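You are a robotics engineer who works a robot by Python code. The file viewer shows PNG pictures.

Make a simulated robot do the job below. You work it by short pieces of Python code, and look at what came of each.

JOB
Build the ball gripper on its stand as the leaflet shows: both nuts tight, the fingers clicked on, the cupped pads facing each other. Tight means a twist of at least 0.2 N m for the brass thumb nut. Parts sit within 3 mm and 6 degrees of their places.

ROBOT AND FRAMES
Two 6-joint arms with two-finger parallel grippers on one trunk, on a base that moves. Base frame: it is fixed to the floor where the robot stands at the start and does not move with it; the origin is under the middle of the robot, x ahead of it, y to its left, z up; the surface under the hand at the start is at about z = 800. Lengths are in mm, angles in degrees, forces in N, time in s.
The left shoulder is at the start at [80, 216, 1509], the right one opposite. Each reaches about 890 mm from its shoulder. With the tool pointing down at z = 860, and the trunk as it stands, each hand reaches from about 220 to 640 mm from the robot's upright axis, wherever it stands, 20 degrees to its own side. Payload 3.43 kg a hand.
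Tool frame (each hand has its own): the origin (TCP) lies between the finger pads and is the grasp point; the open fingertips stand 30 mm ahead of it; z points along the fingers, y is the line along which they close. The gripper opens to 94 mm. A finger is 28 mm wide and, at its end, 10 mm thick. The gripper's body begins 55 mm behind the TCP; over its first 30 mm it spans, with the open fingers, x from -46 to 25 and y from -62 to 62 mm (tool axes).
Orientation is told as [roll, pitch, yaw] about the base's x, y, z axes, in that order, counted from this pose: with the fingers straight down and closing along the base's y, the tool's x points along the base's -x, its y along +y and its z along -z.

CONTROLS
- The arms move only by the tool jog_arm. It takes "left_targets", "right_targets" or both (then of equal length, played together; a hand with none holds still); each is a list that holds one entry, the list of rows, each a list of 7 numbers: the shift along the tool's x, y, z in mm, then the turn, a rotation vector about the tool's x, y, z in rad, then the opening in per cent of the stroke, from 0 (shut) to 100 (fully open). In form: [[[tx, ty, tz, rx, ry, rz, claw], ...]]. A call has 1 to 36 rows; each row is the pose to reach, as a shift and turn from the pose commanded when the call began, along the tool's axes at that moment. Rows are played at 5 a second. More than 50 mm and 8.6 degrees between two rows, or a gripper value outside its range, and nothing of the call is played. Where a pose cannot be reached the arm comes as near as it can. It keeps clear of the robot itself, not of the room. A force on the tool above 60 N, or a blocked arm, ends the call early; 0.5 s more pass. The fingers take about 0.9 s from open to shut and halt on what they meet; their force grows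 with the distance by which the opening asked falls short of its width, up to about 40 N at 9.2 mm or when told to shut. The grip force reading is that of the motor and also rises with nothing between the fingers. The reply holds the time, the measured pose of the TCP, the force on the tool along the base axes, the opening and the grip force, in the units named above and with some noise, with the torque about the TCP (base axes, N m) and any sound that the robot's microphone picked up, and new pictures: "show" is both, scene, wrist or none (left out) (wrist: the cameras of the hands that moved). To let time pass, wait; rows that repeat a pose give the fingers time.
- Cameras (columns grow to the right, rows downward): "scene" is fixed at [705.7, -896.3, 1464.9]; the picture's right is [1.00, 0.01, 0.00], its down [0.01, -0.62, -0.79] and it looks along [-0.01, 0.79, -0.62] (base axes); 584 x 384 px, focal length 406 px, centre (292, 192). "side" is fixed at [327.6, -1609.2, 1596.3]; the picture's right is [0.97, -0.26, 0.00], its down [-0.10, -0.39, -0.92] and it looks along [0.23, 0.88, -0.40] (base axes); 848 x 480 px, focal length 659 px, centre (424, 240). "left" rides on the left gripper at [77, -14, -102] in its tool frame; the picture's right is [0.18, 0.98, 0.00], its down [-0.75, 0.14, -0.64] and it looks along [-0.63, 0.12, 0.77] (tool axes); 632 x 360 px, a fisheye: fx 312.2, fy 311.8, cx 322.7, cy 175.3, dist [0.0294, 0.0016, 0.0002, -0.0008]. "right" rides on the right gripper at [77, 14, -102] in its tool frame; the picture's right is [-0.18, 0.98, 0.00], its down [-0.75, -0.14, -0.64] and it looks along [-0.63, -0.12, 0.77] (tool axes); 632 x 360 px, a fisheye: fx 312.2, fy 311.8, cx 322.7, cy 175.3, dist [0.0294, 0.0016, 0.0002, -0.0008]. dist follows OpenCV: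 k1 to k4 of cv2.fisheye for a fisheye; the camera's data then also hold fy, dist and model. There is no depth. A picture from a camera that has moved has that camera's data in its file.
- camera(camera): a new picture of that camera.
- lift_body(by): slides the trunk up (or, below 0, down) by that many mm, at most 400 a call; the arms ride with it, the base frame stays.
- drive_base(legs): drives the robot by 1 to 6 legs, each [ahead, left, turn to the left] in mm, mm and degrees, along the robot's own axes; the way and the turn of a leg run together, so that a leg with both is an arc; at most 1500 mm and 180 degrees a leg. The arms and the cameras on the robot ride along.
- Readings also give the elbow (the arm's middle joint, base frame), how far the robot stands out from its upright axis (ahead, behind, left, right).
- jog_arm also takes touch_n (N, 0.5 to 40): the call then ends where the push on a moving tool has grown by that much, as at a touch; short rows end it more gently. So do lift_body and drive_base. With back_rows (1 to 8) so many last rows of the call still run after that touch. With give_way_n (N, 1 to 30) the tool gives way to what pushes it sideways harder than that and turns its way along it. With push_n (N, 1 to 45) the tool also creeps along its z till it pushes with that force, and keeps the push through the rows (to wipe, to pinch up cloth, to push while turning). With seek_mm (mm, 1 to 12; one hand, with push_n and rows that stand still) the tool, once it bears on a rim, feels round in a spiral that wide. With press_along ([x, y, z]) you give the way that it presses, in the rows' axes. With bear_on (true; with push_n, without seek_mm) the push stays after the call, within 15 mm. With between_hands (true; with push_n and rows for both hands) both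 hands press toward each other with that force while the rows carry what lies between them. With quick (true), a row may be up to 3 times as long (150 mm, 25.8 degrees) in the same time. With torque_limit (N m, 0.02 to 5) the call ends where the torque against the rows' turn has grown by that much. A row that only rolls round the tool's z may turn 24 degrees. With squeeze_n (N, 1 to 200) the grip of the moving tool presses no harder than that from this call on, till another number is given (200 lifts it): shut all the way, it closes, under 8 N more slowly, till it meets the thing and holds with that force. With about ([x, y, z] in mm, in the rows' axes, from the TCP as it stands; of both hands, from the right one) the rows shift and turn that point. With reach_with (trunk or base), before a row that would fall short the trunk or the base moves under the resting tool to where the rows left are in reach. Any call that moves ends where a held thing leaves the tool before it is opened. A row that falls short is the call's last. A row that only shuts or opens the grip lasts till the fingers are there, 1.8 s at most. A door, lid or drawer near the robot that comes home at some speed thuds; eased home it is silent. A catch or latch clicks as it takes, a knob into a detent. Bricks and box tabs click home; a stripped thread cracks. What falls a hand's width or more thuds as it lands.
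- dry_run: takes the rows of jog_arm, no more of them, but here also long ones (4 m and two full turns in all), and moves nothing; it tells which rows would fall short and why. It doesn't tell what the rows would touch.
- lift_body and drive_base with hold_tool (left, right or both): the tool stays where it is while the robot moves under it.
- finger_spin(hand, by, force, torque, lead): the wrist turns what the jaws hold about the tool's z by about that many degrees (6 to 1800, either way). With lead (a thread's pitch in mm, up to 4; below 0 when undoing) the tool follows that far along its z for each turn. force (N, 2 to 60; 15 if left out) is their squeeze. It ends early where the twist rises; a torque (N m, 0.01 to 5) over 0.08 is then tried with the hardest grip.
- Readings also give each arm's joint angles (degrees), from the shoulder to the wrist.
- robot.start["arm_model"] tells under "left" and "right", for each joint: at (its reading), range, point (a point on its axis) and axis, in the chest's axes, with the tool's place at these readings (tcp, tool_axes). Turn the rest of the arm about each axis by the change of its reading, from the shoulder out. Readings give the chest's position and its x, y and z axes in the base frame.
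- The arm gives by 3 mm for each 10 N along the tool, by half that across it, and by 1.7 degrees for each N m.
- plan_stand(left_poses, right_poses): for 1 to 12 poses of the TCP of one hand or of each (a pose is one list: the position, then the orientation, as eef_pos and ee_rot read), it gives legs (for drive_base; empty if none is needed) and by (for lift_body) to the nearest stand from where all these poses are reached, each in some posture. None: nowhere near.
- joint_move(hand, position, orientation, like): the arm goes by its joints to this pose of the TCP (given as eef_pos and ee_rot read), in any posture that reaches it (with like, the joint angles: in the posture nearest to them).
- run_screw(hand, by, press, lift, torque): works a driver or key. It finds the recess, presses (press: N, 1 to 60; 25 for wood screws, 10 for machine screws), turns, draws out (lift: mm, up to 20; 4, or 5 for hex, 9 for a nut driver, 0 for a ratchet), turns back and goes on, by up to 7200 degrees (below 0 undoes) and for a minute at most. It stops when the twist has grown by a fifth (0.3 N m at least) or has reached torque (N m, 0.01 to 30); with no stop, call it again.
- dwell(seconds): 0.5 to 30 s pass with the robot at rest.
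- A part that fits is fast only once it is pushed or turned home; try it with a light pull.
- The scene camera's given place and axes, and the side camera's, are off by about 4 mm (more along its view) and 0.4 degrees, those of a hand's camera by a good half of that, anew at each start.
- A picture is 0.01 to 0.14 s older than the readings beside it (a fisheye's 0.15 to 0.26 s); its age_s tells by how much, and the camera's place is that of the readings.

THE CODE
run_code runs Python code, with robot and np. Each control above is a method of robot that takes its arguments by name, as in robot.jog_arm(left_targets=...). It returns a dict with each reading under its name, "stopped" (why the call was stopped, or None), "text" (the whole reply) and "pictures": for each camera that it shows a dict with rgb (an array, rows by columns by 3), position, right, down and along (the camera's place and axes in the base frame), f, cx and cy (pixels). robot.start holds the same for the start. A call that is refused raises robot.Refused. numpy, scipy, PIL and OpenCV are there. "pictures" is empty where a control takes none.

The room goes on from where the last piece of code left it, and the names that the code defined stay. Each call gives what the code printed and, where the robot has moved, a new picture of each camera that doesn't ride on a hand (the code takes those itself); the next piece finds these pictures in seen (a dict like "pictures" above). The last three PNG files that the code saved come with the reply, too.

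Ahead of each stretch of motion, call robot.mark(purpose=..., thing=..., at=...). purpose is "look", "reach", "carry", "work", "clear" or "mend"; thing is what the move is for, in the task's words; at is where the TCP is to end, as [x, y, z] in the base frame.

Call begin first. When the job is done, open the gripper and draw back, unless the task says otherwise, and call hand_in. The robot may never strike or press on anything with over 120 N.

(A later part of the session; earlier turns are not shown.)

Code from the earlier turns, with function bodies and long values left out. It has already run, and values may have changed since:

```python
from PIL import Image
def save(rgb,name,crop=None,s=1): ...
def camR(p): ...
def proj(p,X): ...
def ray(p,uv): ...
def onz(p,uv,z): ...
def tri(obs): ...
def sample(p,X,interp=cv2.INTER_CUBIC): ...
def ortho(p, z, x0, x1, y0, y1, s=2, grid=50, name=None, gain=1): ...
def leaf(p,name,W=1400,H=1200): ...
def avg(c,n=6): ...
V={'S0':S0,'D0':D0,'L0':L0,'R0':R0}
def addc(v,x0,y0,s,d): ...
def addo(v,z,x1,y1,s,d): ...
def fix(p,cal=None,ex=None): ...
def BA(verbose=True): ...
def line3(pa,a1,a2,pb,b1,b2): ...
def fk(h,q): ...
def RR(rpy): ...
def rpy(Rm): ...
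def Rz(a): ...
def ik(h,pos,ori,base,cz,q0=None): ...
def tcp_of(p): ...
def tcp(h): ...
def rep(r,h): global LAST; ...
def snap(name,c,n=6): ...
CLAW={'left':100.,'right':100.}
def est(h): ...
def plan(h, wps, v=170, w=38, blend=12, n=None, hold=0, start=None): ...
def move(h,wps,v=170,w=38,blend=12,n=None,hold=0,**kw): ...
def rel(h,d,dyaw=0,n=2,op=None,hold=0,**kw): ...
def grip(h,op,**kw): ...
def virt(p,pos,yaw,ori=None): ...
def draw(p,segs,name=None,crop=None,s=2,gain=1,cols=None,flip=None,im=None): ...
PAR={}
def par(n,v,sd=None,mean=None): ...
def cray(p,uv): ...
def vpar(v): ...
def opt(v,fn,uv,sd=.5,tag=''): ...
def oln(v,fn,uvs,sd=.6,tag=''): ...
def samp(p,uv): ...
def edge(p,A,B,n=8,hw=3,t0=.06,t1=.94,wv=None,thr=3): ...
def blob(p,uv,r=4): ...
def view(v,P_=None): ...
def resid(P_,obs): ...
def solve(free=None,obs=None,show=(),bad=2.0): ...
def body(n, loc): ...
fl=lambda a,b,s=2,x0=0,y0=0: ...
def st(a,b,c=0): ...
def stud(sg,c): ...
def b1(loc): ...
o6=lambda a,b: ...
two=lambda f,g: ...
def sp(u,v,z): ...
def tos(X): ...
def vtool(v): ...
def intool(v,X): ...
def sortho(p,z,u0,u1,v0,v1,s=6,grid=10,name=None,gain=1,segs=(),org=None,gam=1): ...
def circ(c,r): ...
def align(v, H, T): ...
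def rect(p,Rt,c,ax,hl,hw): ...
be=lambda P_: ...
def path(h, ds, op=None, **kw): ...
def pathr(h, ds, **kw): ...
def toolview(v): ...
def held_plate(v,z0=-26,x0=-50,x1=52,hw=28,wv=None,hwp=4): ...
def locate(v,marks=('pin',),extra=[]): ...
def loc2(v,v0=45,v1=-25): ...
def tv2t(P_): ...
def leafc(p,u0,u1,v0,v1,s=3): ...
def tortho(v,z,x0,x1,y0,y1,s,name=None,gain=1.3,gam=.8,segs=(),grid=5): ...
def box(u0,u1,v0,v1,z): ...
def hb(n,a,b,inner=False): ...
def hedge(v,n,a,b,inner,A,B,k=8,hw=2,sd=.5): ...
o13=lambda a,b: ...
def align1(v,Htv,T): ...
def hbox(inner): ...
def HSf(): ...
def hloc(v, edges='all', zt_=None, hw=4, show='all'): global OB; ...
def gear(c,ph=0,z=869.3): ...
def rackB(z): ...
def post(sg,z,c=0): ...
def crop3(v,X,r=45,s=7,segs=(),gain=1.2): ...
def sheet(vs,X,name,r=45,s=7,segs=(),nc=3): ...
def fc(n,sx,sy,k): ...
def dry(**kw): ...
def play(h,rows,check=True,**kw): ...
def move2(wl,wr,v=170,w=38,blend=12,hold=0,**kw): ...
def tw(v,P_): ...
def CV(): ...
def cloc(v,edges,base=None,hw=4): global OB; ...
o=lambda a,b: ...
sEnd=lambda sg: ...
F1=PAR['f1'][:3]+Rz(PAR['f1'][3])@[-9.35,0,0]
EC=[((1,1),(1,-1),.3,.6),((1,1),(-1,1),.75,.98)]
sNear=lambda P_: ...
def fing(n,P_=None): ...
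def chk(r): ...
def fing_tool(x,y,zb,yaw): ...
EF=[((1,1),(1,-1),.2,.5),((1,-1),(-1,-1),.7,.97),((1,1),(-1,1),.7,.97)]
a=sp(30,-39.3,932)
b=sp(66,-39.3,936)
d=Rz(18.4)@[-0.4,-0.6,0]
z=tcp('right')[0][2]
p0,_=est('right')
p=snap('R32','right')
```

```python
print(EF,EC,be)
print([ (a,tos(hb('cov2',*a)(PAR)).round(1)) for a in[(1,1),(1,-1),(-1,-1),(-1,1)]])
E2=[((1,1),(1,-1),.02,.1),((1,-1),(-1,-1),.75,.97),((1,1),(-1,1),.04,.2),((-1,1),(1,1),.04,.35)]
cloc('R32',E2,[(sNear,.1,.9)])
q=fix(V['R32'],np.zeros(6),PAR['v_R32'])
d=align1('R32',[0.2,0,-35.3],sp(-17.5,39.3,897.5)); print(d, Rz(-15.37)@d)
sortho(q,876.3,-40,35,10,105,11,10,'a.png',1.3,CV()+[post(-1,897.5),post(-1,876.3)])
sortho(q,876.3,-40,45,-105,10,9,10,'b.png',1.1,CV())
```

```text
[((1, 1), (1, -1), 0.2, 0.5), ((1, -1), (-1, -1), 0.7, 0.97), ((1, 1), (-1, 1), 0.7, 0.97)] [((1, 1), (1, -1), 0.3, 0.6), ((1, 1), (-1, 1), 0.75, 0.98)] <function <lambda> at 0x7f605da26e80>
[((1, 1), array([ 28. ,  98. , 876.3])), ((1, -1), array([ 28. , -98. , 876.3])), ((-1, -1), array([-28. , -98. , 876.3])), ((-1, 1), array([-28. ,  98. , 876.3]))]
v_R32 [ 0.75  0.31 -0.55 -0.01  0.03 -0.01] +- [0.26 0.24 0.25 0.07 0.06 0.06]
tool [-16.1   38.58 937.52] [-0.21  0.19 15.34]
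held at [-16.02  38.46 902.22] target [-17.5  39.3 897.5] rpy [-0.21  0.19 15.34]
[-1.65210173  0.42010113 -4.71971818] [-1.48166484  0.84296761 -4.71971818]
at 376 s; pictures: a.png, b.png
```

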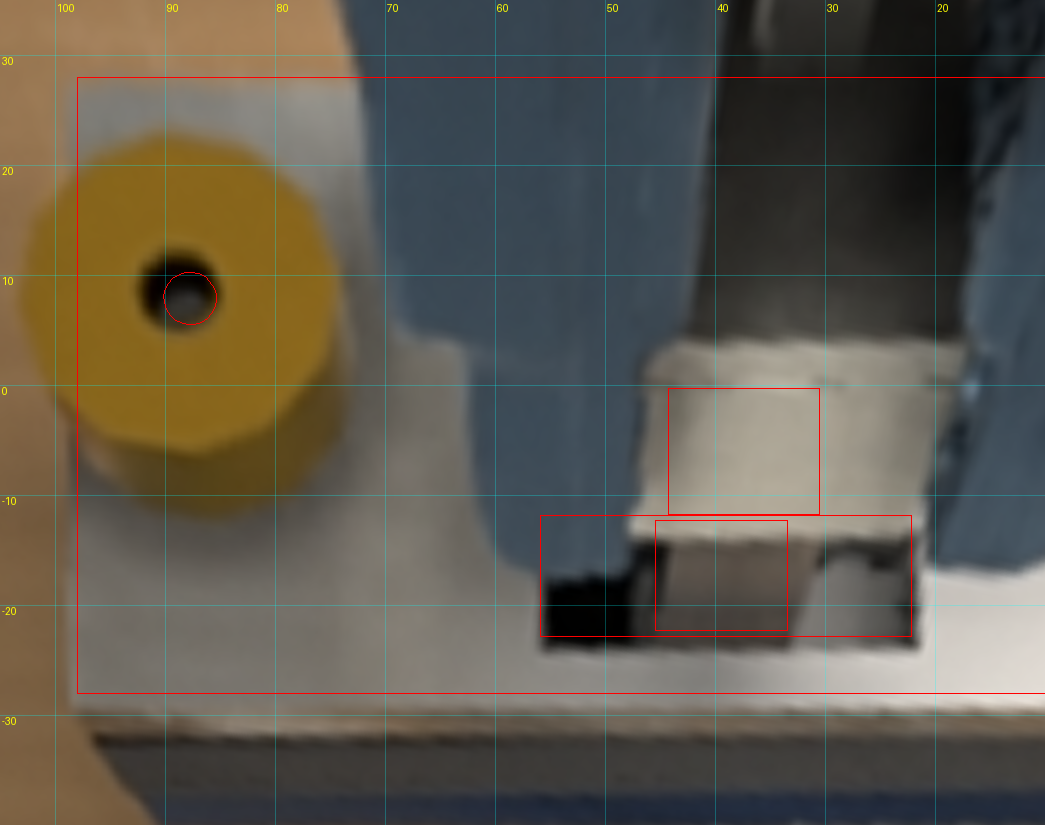

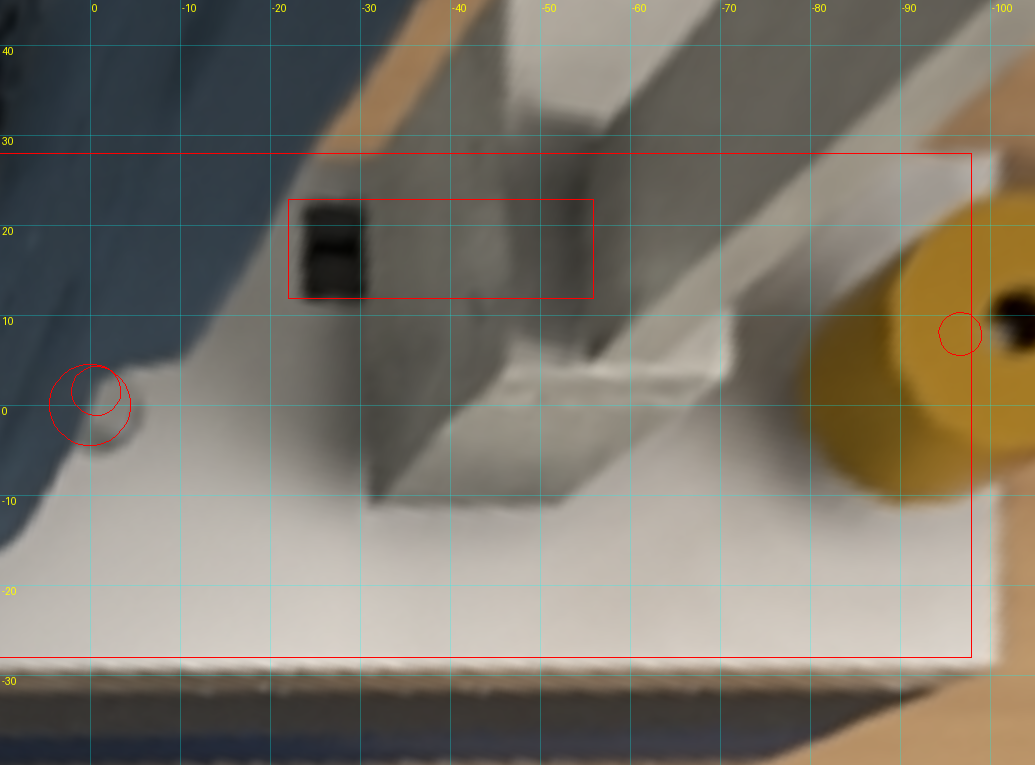

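```python
def fv(v): return fix(V[v],PAR['cal_'+V[v]['cam']],PAR.get('v_'+v))
q=fv('R32')
sortho(q,876.3,-40,35,10,105,11,10,'a.png',1.3,CV()+[post(-1,897.5),post(-1,876.3)])
sortho(q,876.3,-40,45,-105,10,9,10,'b.png',1.1,CV())
tortho('R32',-35.3,-30,20,-25,25,16,'c.png')
```

```text
at 376 s; pictures: a.png, b.png, c.png
```

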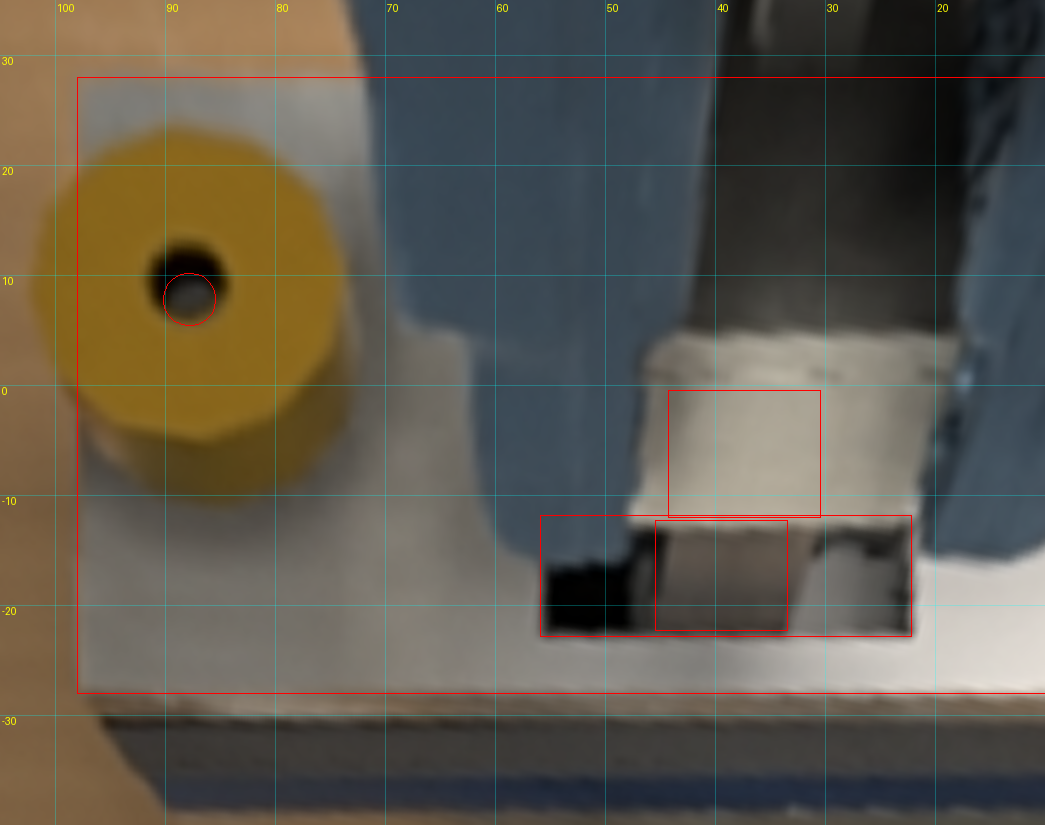

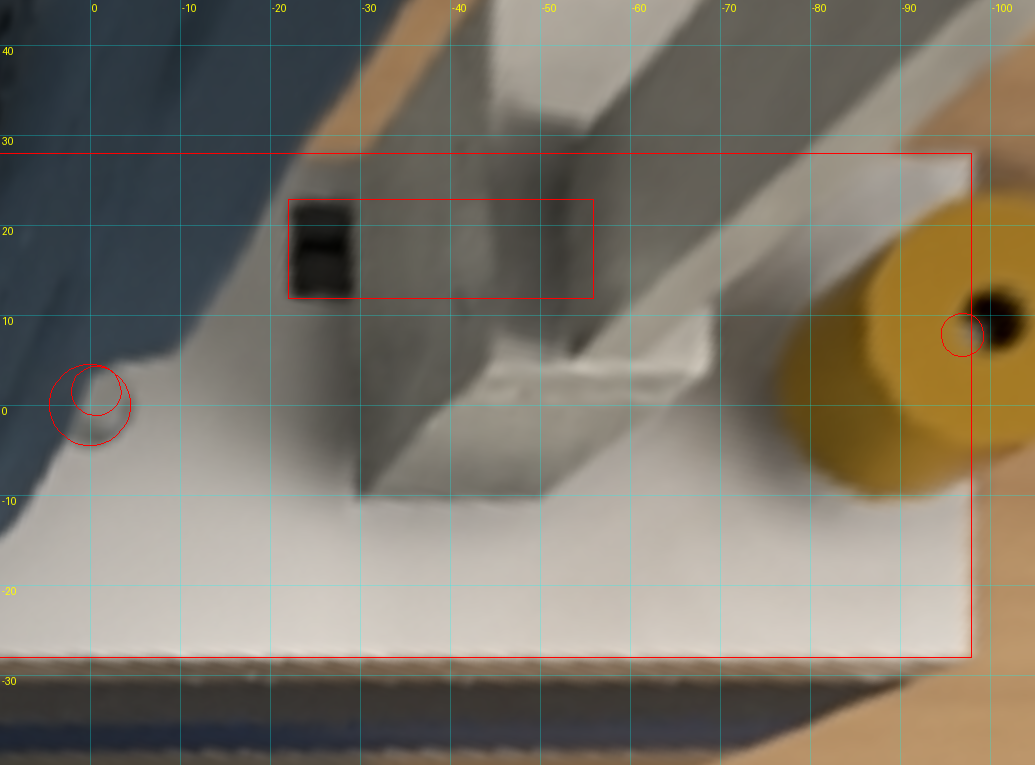

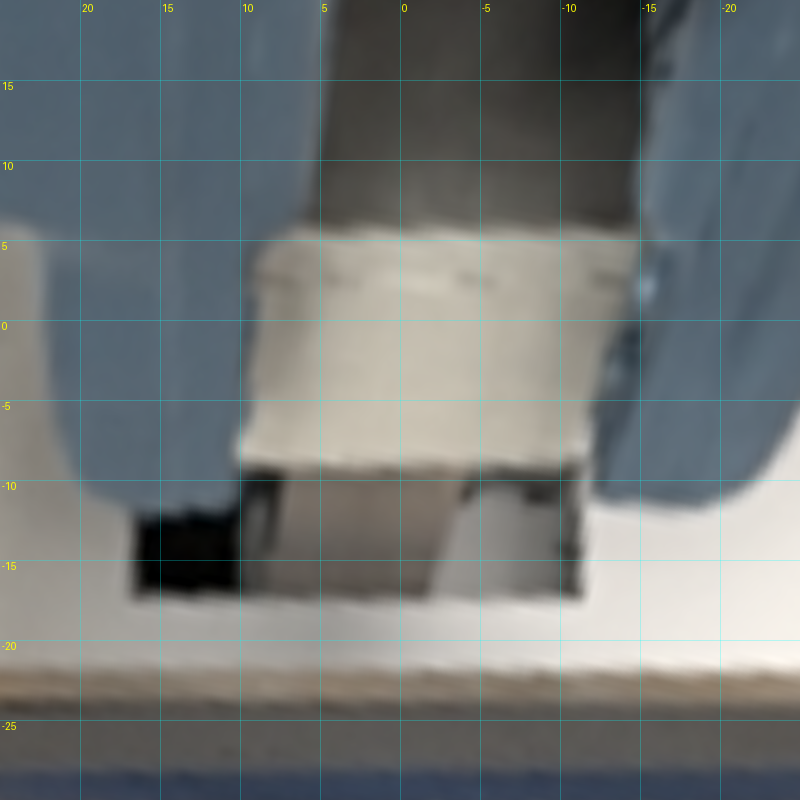

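```python
d=Rz(15.37)@[-1.55,0.95,0]
rows=[[d[0],d[1],z,0] for z in(-1.5,-3,-5,-7.5,-11,-15,-19,-22,-24)]
r=path('right',rows,touch_n=6,check=False); print(r['text'][:400])
p=snap('R33','right'); draw(p,[],'a.png',(170,80,530,360),3,1.2)
```

```text
t=378.4 stop=None tcp=[599.6  -20.25 914.39] rpy=[-0.12  0.18 15.39] read=[599.2, -21.8, 915.1] [-0.2, 0.1, 15.4] F=[0.6, -0.3, 2.8] T=[0.03, 0.01, -0.03] w=20.1 g=40.3 q=[-45.1, -6.7, 0.0, 100.3, -0.1, -93.8, 45.7] chest=[310.8, -110.1, 1499.8]
    right joints allow a turn about the tool's z of : [120.0, -210.0]
    stops so far : 1, the hardest at 76 N
clock: 378.4
left_eef_pos: [655.3, 160.9, 888.1]
left_ee_rot: [-0.3, 0.0, 9.2]
left_wrist_force: [-0.4, 0.3, 0.2]
left_ft_torque: [-0.06, -0.02, -0.01]
left_width: 45.4
left_gripper_force: 0.1
left_joint angles: [-8.5, -3.6, 0.0, 92.3, 0.3, -88.7, 1.8]
left_elbow: [341.2, 118.7, 1139.3]
right_eef_pos: [599.2, -21.8, 915.1]
right_ee_rot: [-0.2, 0.1, 15.4]
right_wrist_force: [0.6, -0.3, 2.8]
right_f
at 378 s; pictures: scene, side, a.png
```

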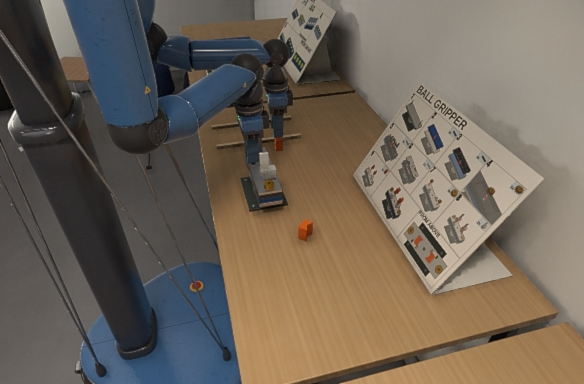

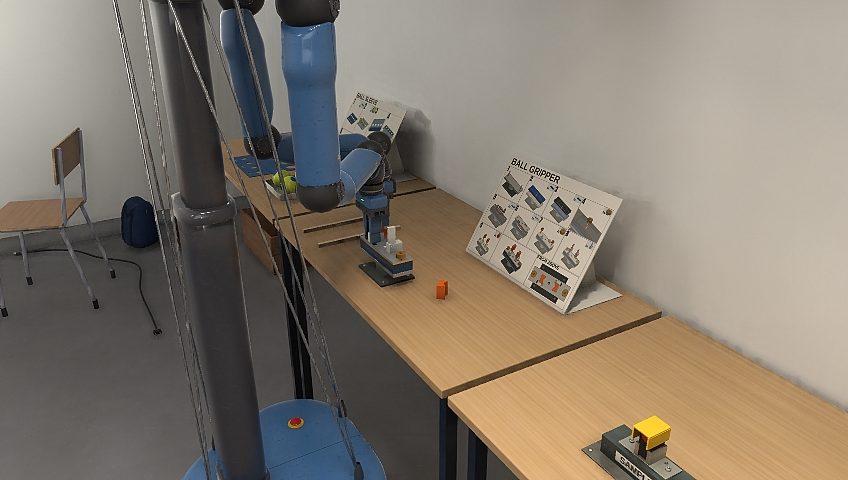

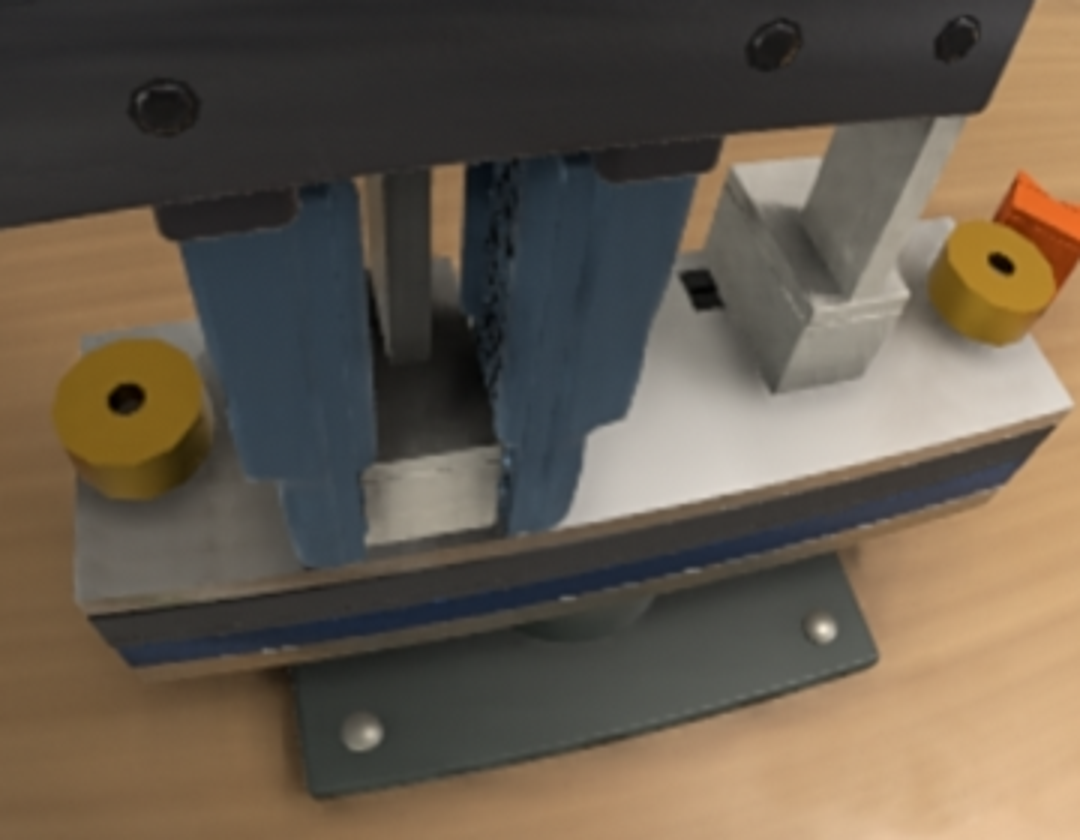

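```python
robot.mark(purpose='work',thing='left white finger (press till it clicks)',at=[float(x) for x in sp(-17.5,39.3,913)])
r=path('right',[[0,0,0,0]]*4,push_n=15,check=False)
print([l for l in r['text'].split('\n') if not l.startswith('left')])
p=snap('R34','right'); draw(p,[],'a.png',(170,80,530,360),3,1.2)
```

```text
t=379.4 stop=None tcp=[597.37 -20.62 913.68] rpy=[-0.17  0.05 15.28] read=[599.6, -21.5, 914.6] [-0.1, 0.0, 15.4] F=[-0.4, -3.8, 17.9] T=[-0.15, 0.1, 0.0] w=20.1 g=40.2 q=[-45.1, -6.5, 0.0, 99.9, -0.1, -93.5, 45.7] chest=[311.0, -111.9, 1502.2]
    left_mean force : [0.03, 0.0, -0.06]
    right_mean force : [-0.76, -1.32, 11.69]
    right joints allow a turn about the tool's z of : [120.0, -210.0]
    heard : snap
    stops so far : 1, the hardest at 76 N
['clock: 379.4', 'right_eef_pos: [599.6, -21.5, 914.6]', 'right_ee_rot: [-0.1, 0.0, 15.4]', 'right_wrist_force: [-0.4, -3.8, 17.9]', 'right_mean force: [-0.76, -1.32, 11.69]', 'right_ft_torque: [-0.15, 0.1, 0.0]', 'right_width: 20.1', 'right_gripper_force: 40.2', 'right_joint angles: [-45.1, -6.5, 0.0, 99.9, -0.1, -93.5, 45.7]', 'right_elbow: [445.3, -298.9, 1135.5]', "right joints allow a turn about the tool's z of: [120.0, -210.0]", 'trunk travel left (down, up): [-833.0, 7.0]', 'robot x, y, heading: [310.3, -109.6, 15.8]', 'stands out: [454.0, 381.0, 381.0, 359.0]', 'chest position: [311.0, -111.9, 1502.2]', 'chest axes: [[0.9612, 0.2757, 0.0009], [-0.2757, 0.9612, 0.0002], [-0.0008, -0.0004, 1.0]]', 'heard: snap', 'stops so far: 1, the hardest at 76 N']
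at 379 s; pictures: scene, side, a.png
```

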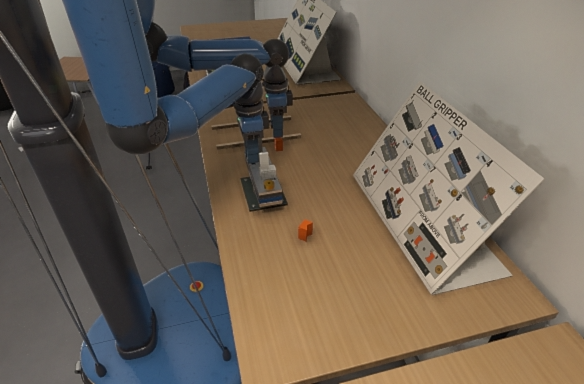

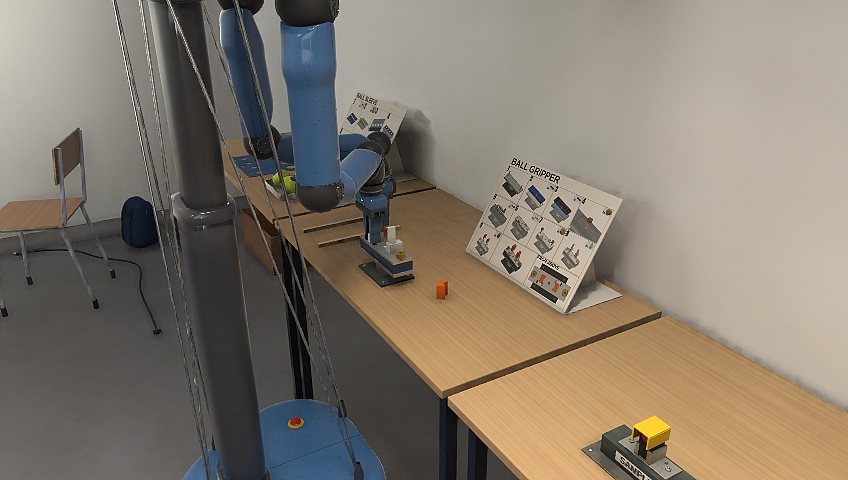

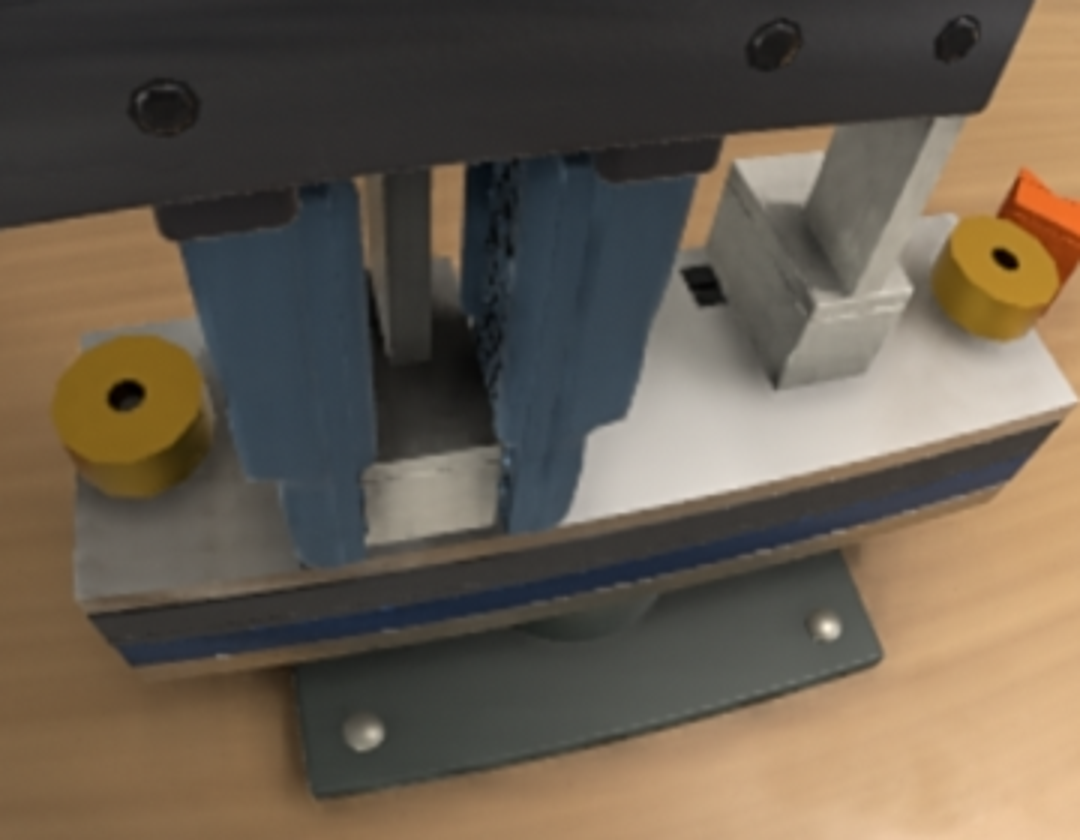

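```python
robot.mark(purpose='work',thing='left white finger (light pull check)',at=[float(x) for x in sp(-17.5,39.3,915)])
r=path('right',[[0,0,z,0] for z in(2.5,5,7.2,7.2,7.2)],check=False)
p=snap('R35','right'); draw(p,[],'a.png',(170,80,530,360),3,1.2)
```

```text
t=380.5 stop=None tcp=[597.81 -22.02 914.62] rpy=[-0.08  0.22 15.44] read=[598.7, -22.5, 914.6] [0.0, 0.1, 15.6] F=[1.4, 0.1, -1.8] T=[0.09, 0.02, 0.05] w=20.1 g=40.1 q=[-45.1, -6.9, 0.0, 100.4, 0.0, -93.6, 45.6] chest=[312.1, -109.5, 1501.0]
    left_mean force : [-0.31, -0.26, -0.2]
    right_mean force : [1.24, 0.5, -1.97]
    right joints allow a turn about the tool's z of : [120.0, -210.0]
    stops so far : 1, the hardest at 76 N
at 381 s; pictures: scene, side, a.png
```

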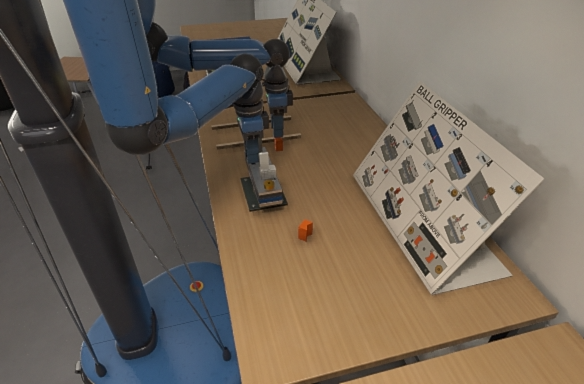

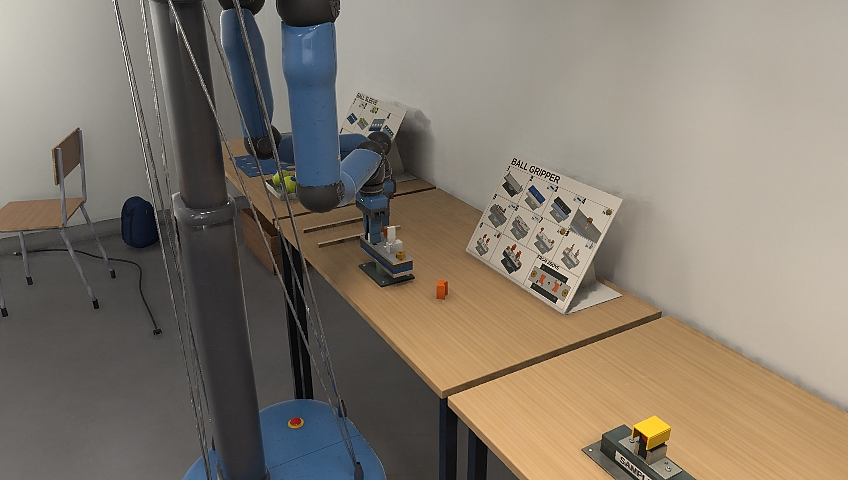

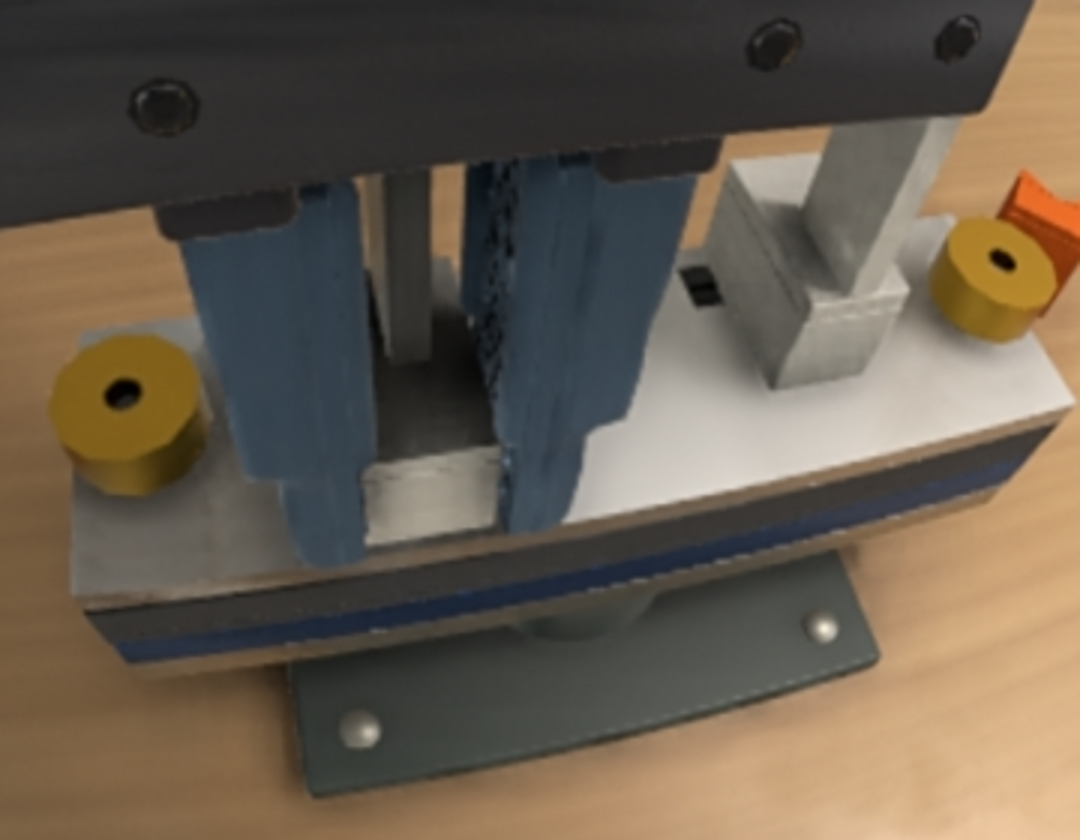

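```python
p=snap('L34','left',10); z=np.mean([tcp('left')[0][2] for _ in range(2)]); print(z, est('left')[0])
draw(p,[],'a.png',(200,130,440,340),4,1.2)
tortho('L34',838.7-z,-25,25,-25,25,16,'b.png')
tortho('L34',800.3-z,-25,25,-25,25,16,'c.png')
```

```text
888.3164850780745 [656.86737003 161.20986378 888.35824254]
at 381 s; pictures: a.png, b.png, c.png
```

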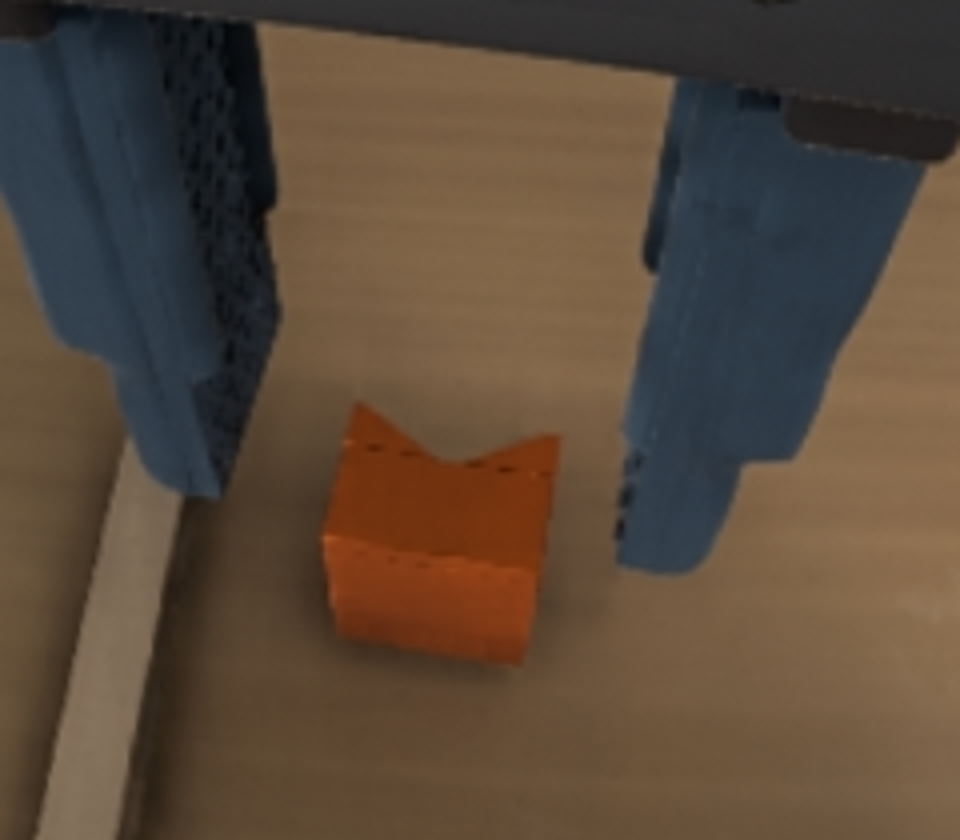

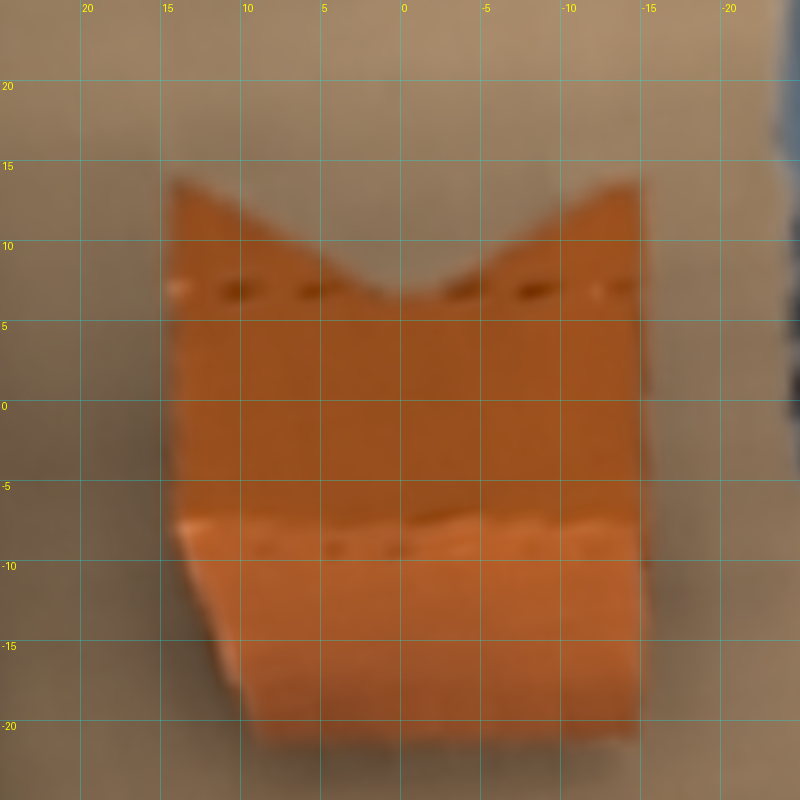

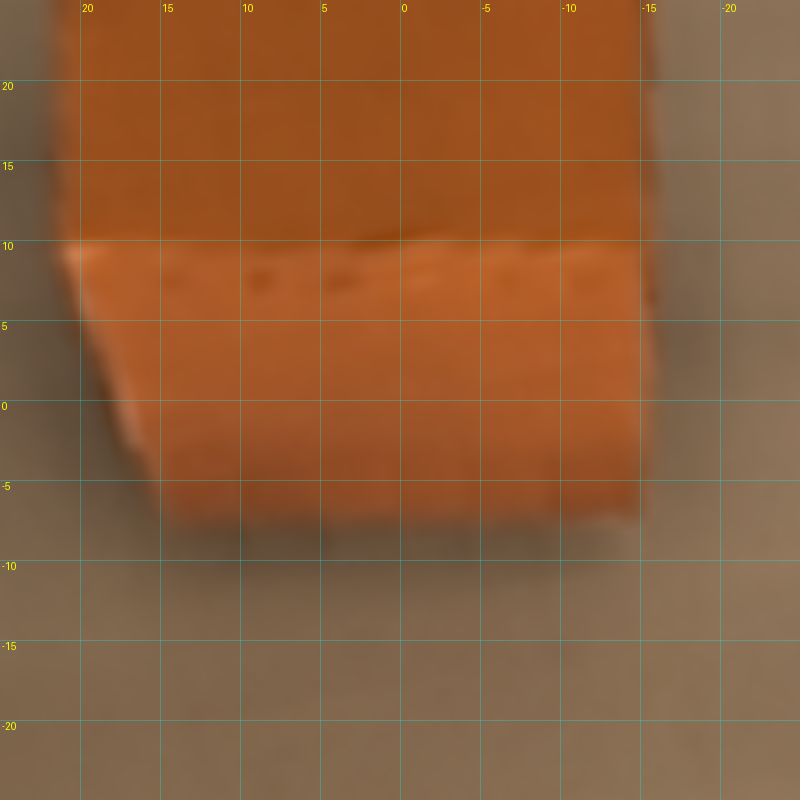

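```python
robot.mark(purpose='clear',thing='left white finger',at=[float(x) for x in sp(-17.5,39.3,990)])
r=path('right',[[0,0,-0.5,0,30]])
robot.mark(purpose='reach',thing='cupped pads',at=[729.9,-219.5,885])
pl,_=est('left'); d=Rz(9.2)@[-0.35,-0.5,0]; pr,_=est('right'); u,v,_=tos(pr)
r=move2([[pl[0]+d[0],pl[1]+d[1],840,9.4,38]],
        [[*sp(u,v,975),15.4,30],[*sp(u+3,v-12,999),14,32],[*sp(25,-90,997),-8,42],[729.9,-219.5,935,-31.4,45],[729.9,-219.5,885,-31.4,45]],v=160,blend=9,hold=2)
p=snap('R36','right',10); z=est('right')[0][2]
draw(p,[],'a.png',None,2,1.2)
tortho('R36',838.7-z,-25,25,-25,25,16,'b.png')
tortho('R36',800.3-z,-25,25,-25,25,16,'c.png')
```

```text
t=381.3 stop=None tcp=[597.89 -21.99 914.61] rpy=[-0.02  0.22 15.4 ] read=[598.8, -22.4, 914.5] [0.1, 0.1, 15.5] F=[0.1, -0.4, 0.1] T=[0.02, -0.03, -0.01] w=30.2 g=0.1 q=[-45.0, -6.8, 0.0, 100.3, 0.0, -93.5, 45.5] chest=[310.6, -111.4, 1502.1]
    right joints allow a turn about the tool's z of : [120.0, -210.0]
    stops so far : 1, the hardest at 76 N
t=384.8 stop=None tcp=[656.61 159.85 838.49] rpy=[0.19 0.04 9.27] read=[655.3, 159.8, 839.9] [0.2, 0.0, 9.3] F=[0.5, 0.0, -0.4] T=[-0.05, 0.02, -0.01] w=39.1 g=0.2 q=[-9.0, -1.9, 0.0, 81.7, -0.2, -79.8, 2.3] chest=[310.8, -111.6, 1502.1]
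    left_mean force : [-0.41, -0.2, 0.15]
    right_mean force : [0.0, -0.19, -0.25]
    left joints allow a turn about the tool's z of : [170.0, -170.0]
    right joints allow a turn about the tool's z of : [120.0, -210.0]
    stops so far : 1, the hardest at 76 N
t=384.8 stop=None tcp=[ 730.41 -219.64  886.35] rpy=[ -0.05  -0.47 -31.17] read=[730.5, -221.1, 887.8] [-0.1, -0.4, -31.1] F=[0.7, 0.7, -0.5] T=[0.02, -0.03, 0.0] w=45.1 g=0.1 q=[0.9, -9.6, 0.0, 98.0, -0.4, -88.2, 46.3] chest=[310.8, -111.6, 1502.1]
    left_mean force : [-0.41, -0.2, 0.15]
    right_mean force : [0.0, -0.19, -0.25]
    left joints allow a turn about the tool's z of : [170.0, -170.0]
    right joints allow a turn about the tool's z of : [120.0, -210.0]
    stops so far : 1, the hardest at 76 N
at 385 s; pictures: scene, side, a.png, b.png, c.png
```

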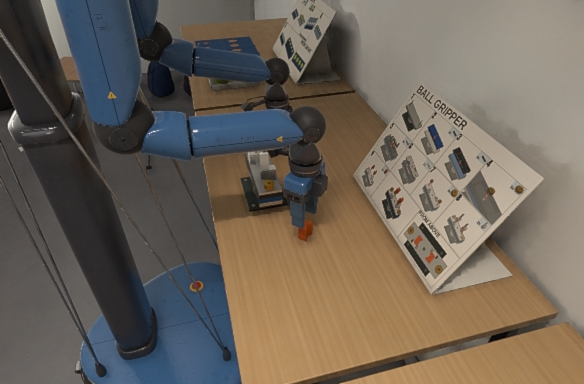

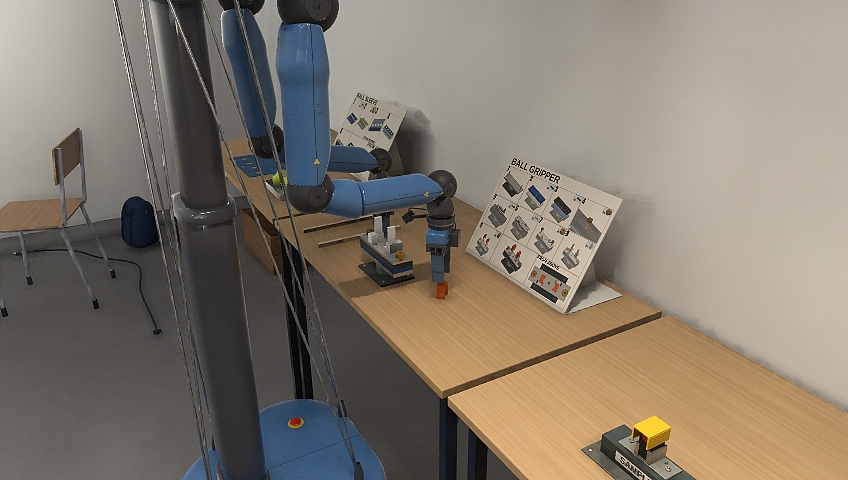

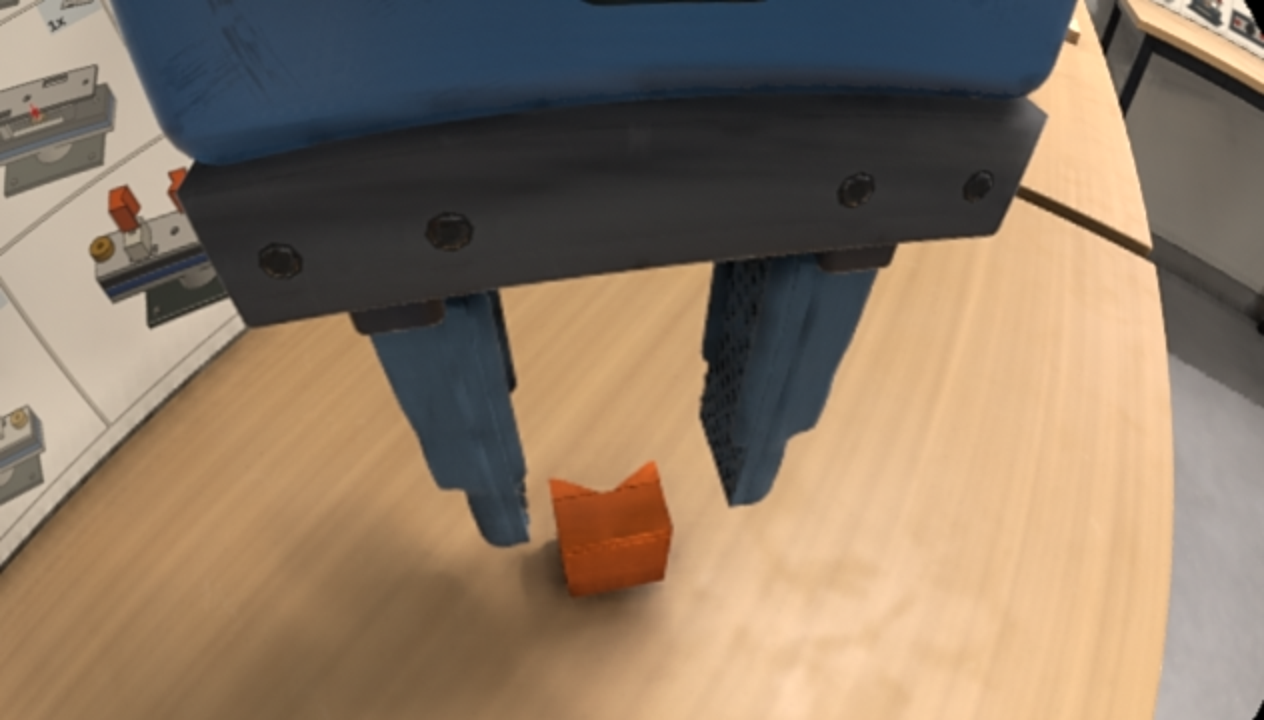

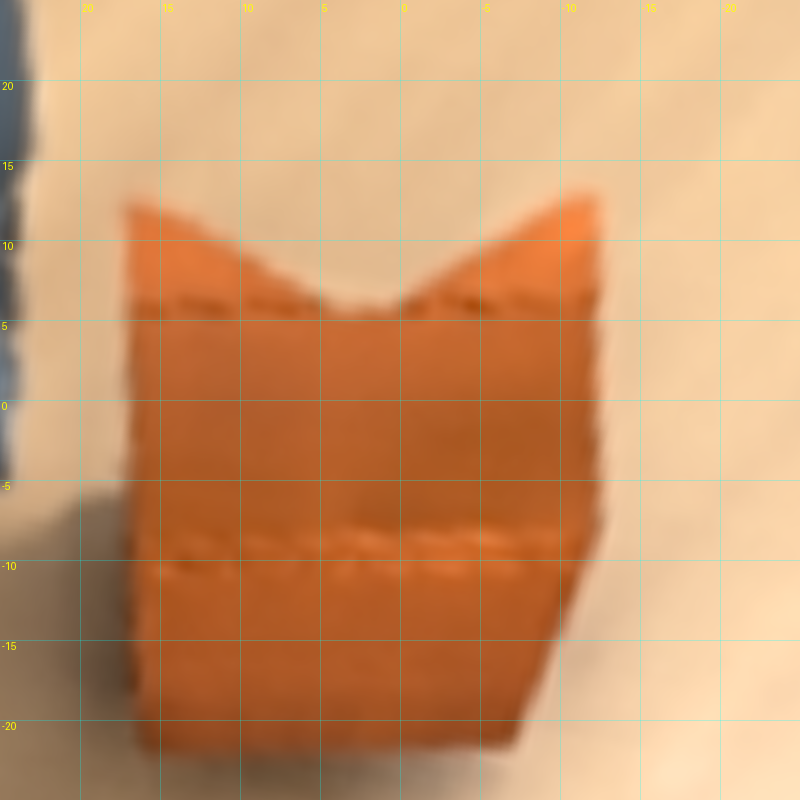

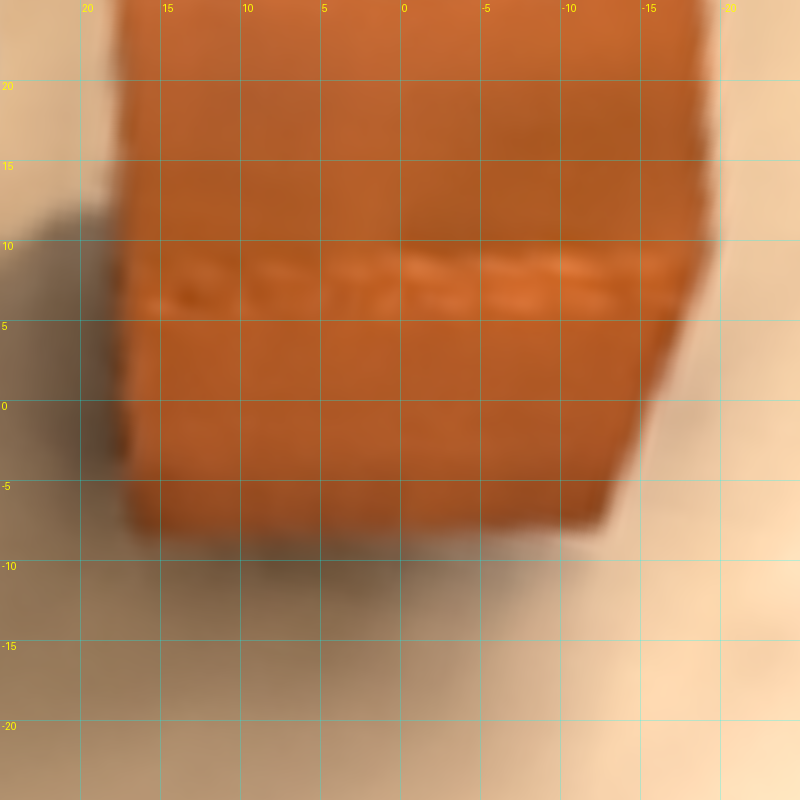

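```python
pr,Rr=est('right'); X=pr+Rr@tv2t([-1.15,2.3,-60]); print(X)
robot.mark(purpose='reach',thing='cupped pads',at=[float(X[0]),float(X[1]),840.])
r=move('right',[[X[0],X[1],839.5,-30.3,38]],v=90)
row=[[[0.,0,0,0,0,0,0]]]
r=robot.jog_arm(left_targets=row,right_targets=row); CLAW['left']=CLAW['right']=0; rep(r,'left'); rep(r,'right')
snap('L35','left',10); snap('R37','right',10)
zl=est('left')[0][2]; zr=est('right')[0][2]; print(zl,zr)
def two_(a,b,name):
    im=Image.new('RGB',(a.width+b.width,max(a.height,b.height))); im.paste(a,(0,0)); im.paste(b,(a.width,0)); im.save(name)
two_(tortho('L35',838.7-zl,-25,25,-22,22,14),tortho('R37',838.7-zr,-25,25,-22,22,14),'a.png')
two_(tortho('L35',800.3-zl,-25,25,-22,22,14),tortho('R37',800.3-zr,-25,25,-22,22,14),'b.png')
```

```text
[ 731.01059459 -218.11308613  827.06592917]
t=386.5 stop=None tcp=[ 729.85 -215.78  838.66] rpy=[ -0.13   0.28 -30.77] read=[730.4, -216.3, 839.6] [0.0, 0.3, -30.7] F=[0.8, -0.9, 0.1] T=[-0.02, -0.03, 0.01] w=39.7 g=0.0 q=[0.4, -7.5, 0.0, 87.4, 0.1, -80.1, 46.2] chest=[310.5, -111.6, 1502.1]
    right joints allow a turn about the tool's z of : [120.0, -210.0]
    stops so far : 1, the hardest at 76 N
t=387.2 stop=None tcp=[656.39 159.93 838.37] rpy=[0.18 0.05 9.27] read=[655.1, 159.9, 839.7] [0.2, 0.1, 9.3] F=[0.3, -0.1, 0.4] T=[-0.01, 0.05, 0.0] w=33.1 g=39.7 q=[-9.0, -1.9, 0.0, 81.6, -0.2, -79.8, 2.3] chest=[310.6, -111.6, 1502.1]
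    left_mean force : [0.04, -0.09, 0.23]
    right_mean force : [-0.03, 0.09, 0.21]
    left joints allow a turn about the tool's z of : [170.0, -170.0]
    right joints allow a turn about the tool's z of : [120.0, -210.0]
    stops so far : 1, the hardest at 76 N
t=387.2 stop=None tcp=[ 729.93 -215.78  838.5 ] rpy=[ -0.18   0.26 -30.77] read=[730.5, -216.3, 839.5] [-0.1, 0.3, -30.7] F=[0.1, -0.7, 0.6] T=[-0.03, 0.02, -0.02] w=33.2 g=40.3 q=[0.4, -7.5, 0.0, 87.3, 0.0, -80.0, 46.3] chest=[310.6, -111.6, 1502.1]
    left_mean force : [0.04, -0.09, 0.23]
    right_mean force : [-0.03, 0.09, 0.21]
    left joints allow a turn about the tool's z of : [170.0, -170.0]
    right joints allow a turn about the tool's z of : [120.0, -210.0]
    stops so far : 1, the hardest at 76 N
839.0368469288308 839.001626678413
at 387 s; pictures: scene, side, a.png, b.png
```

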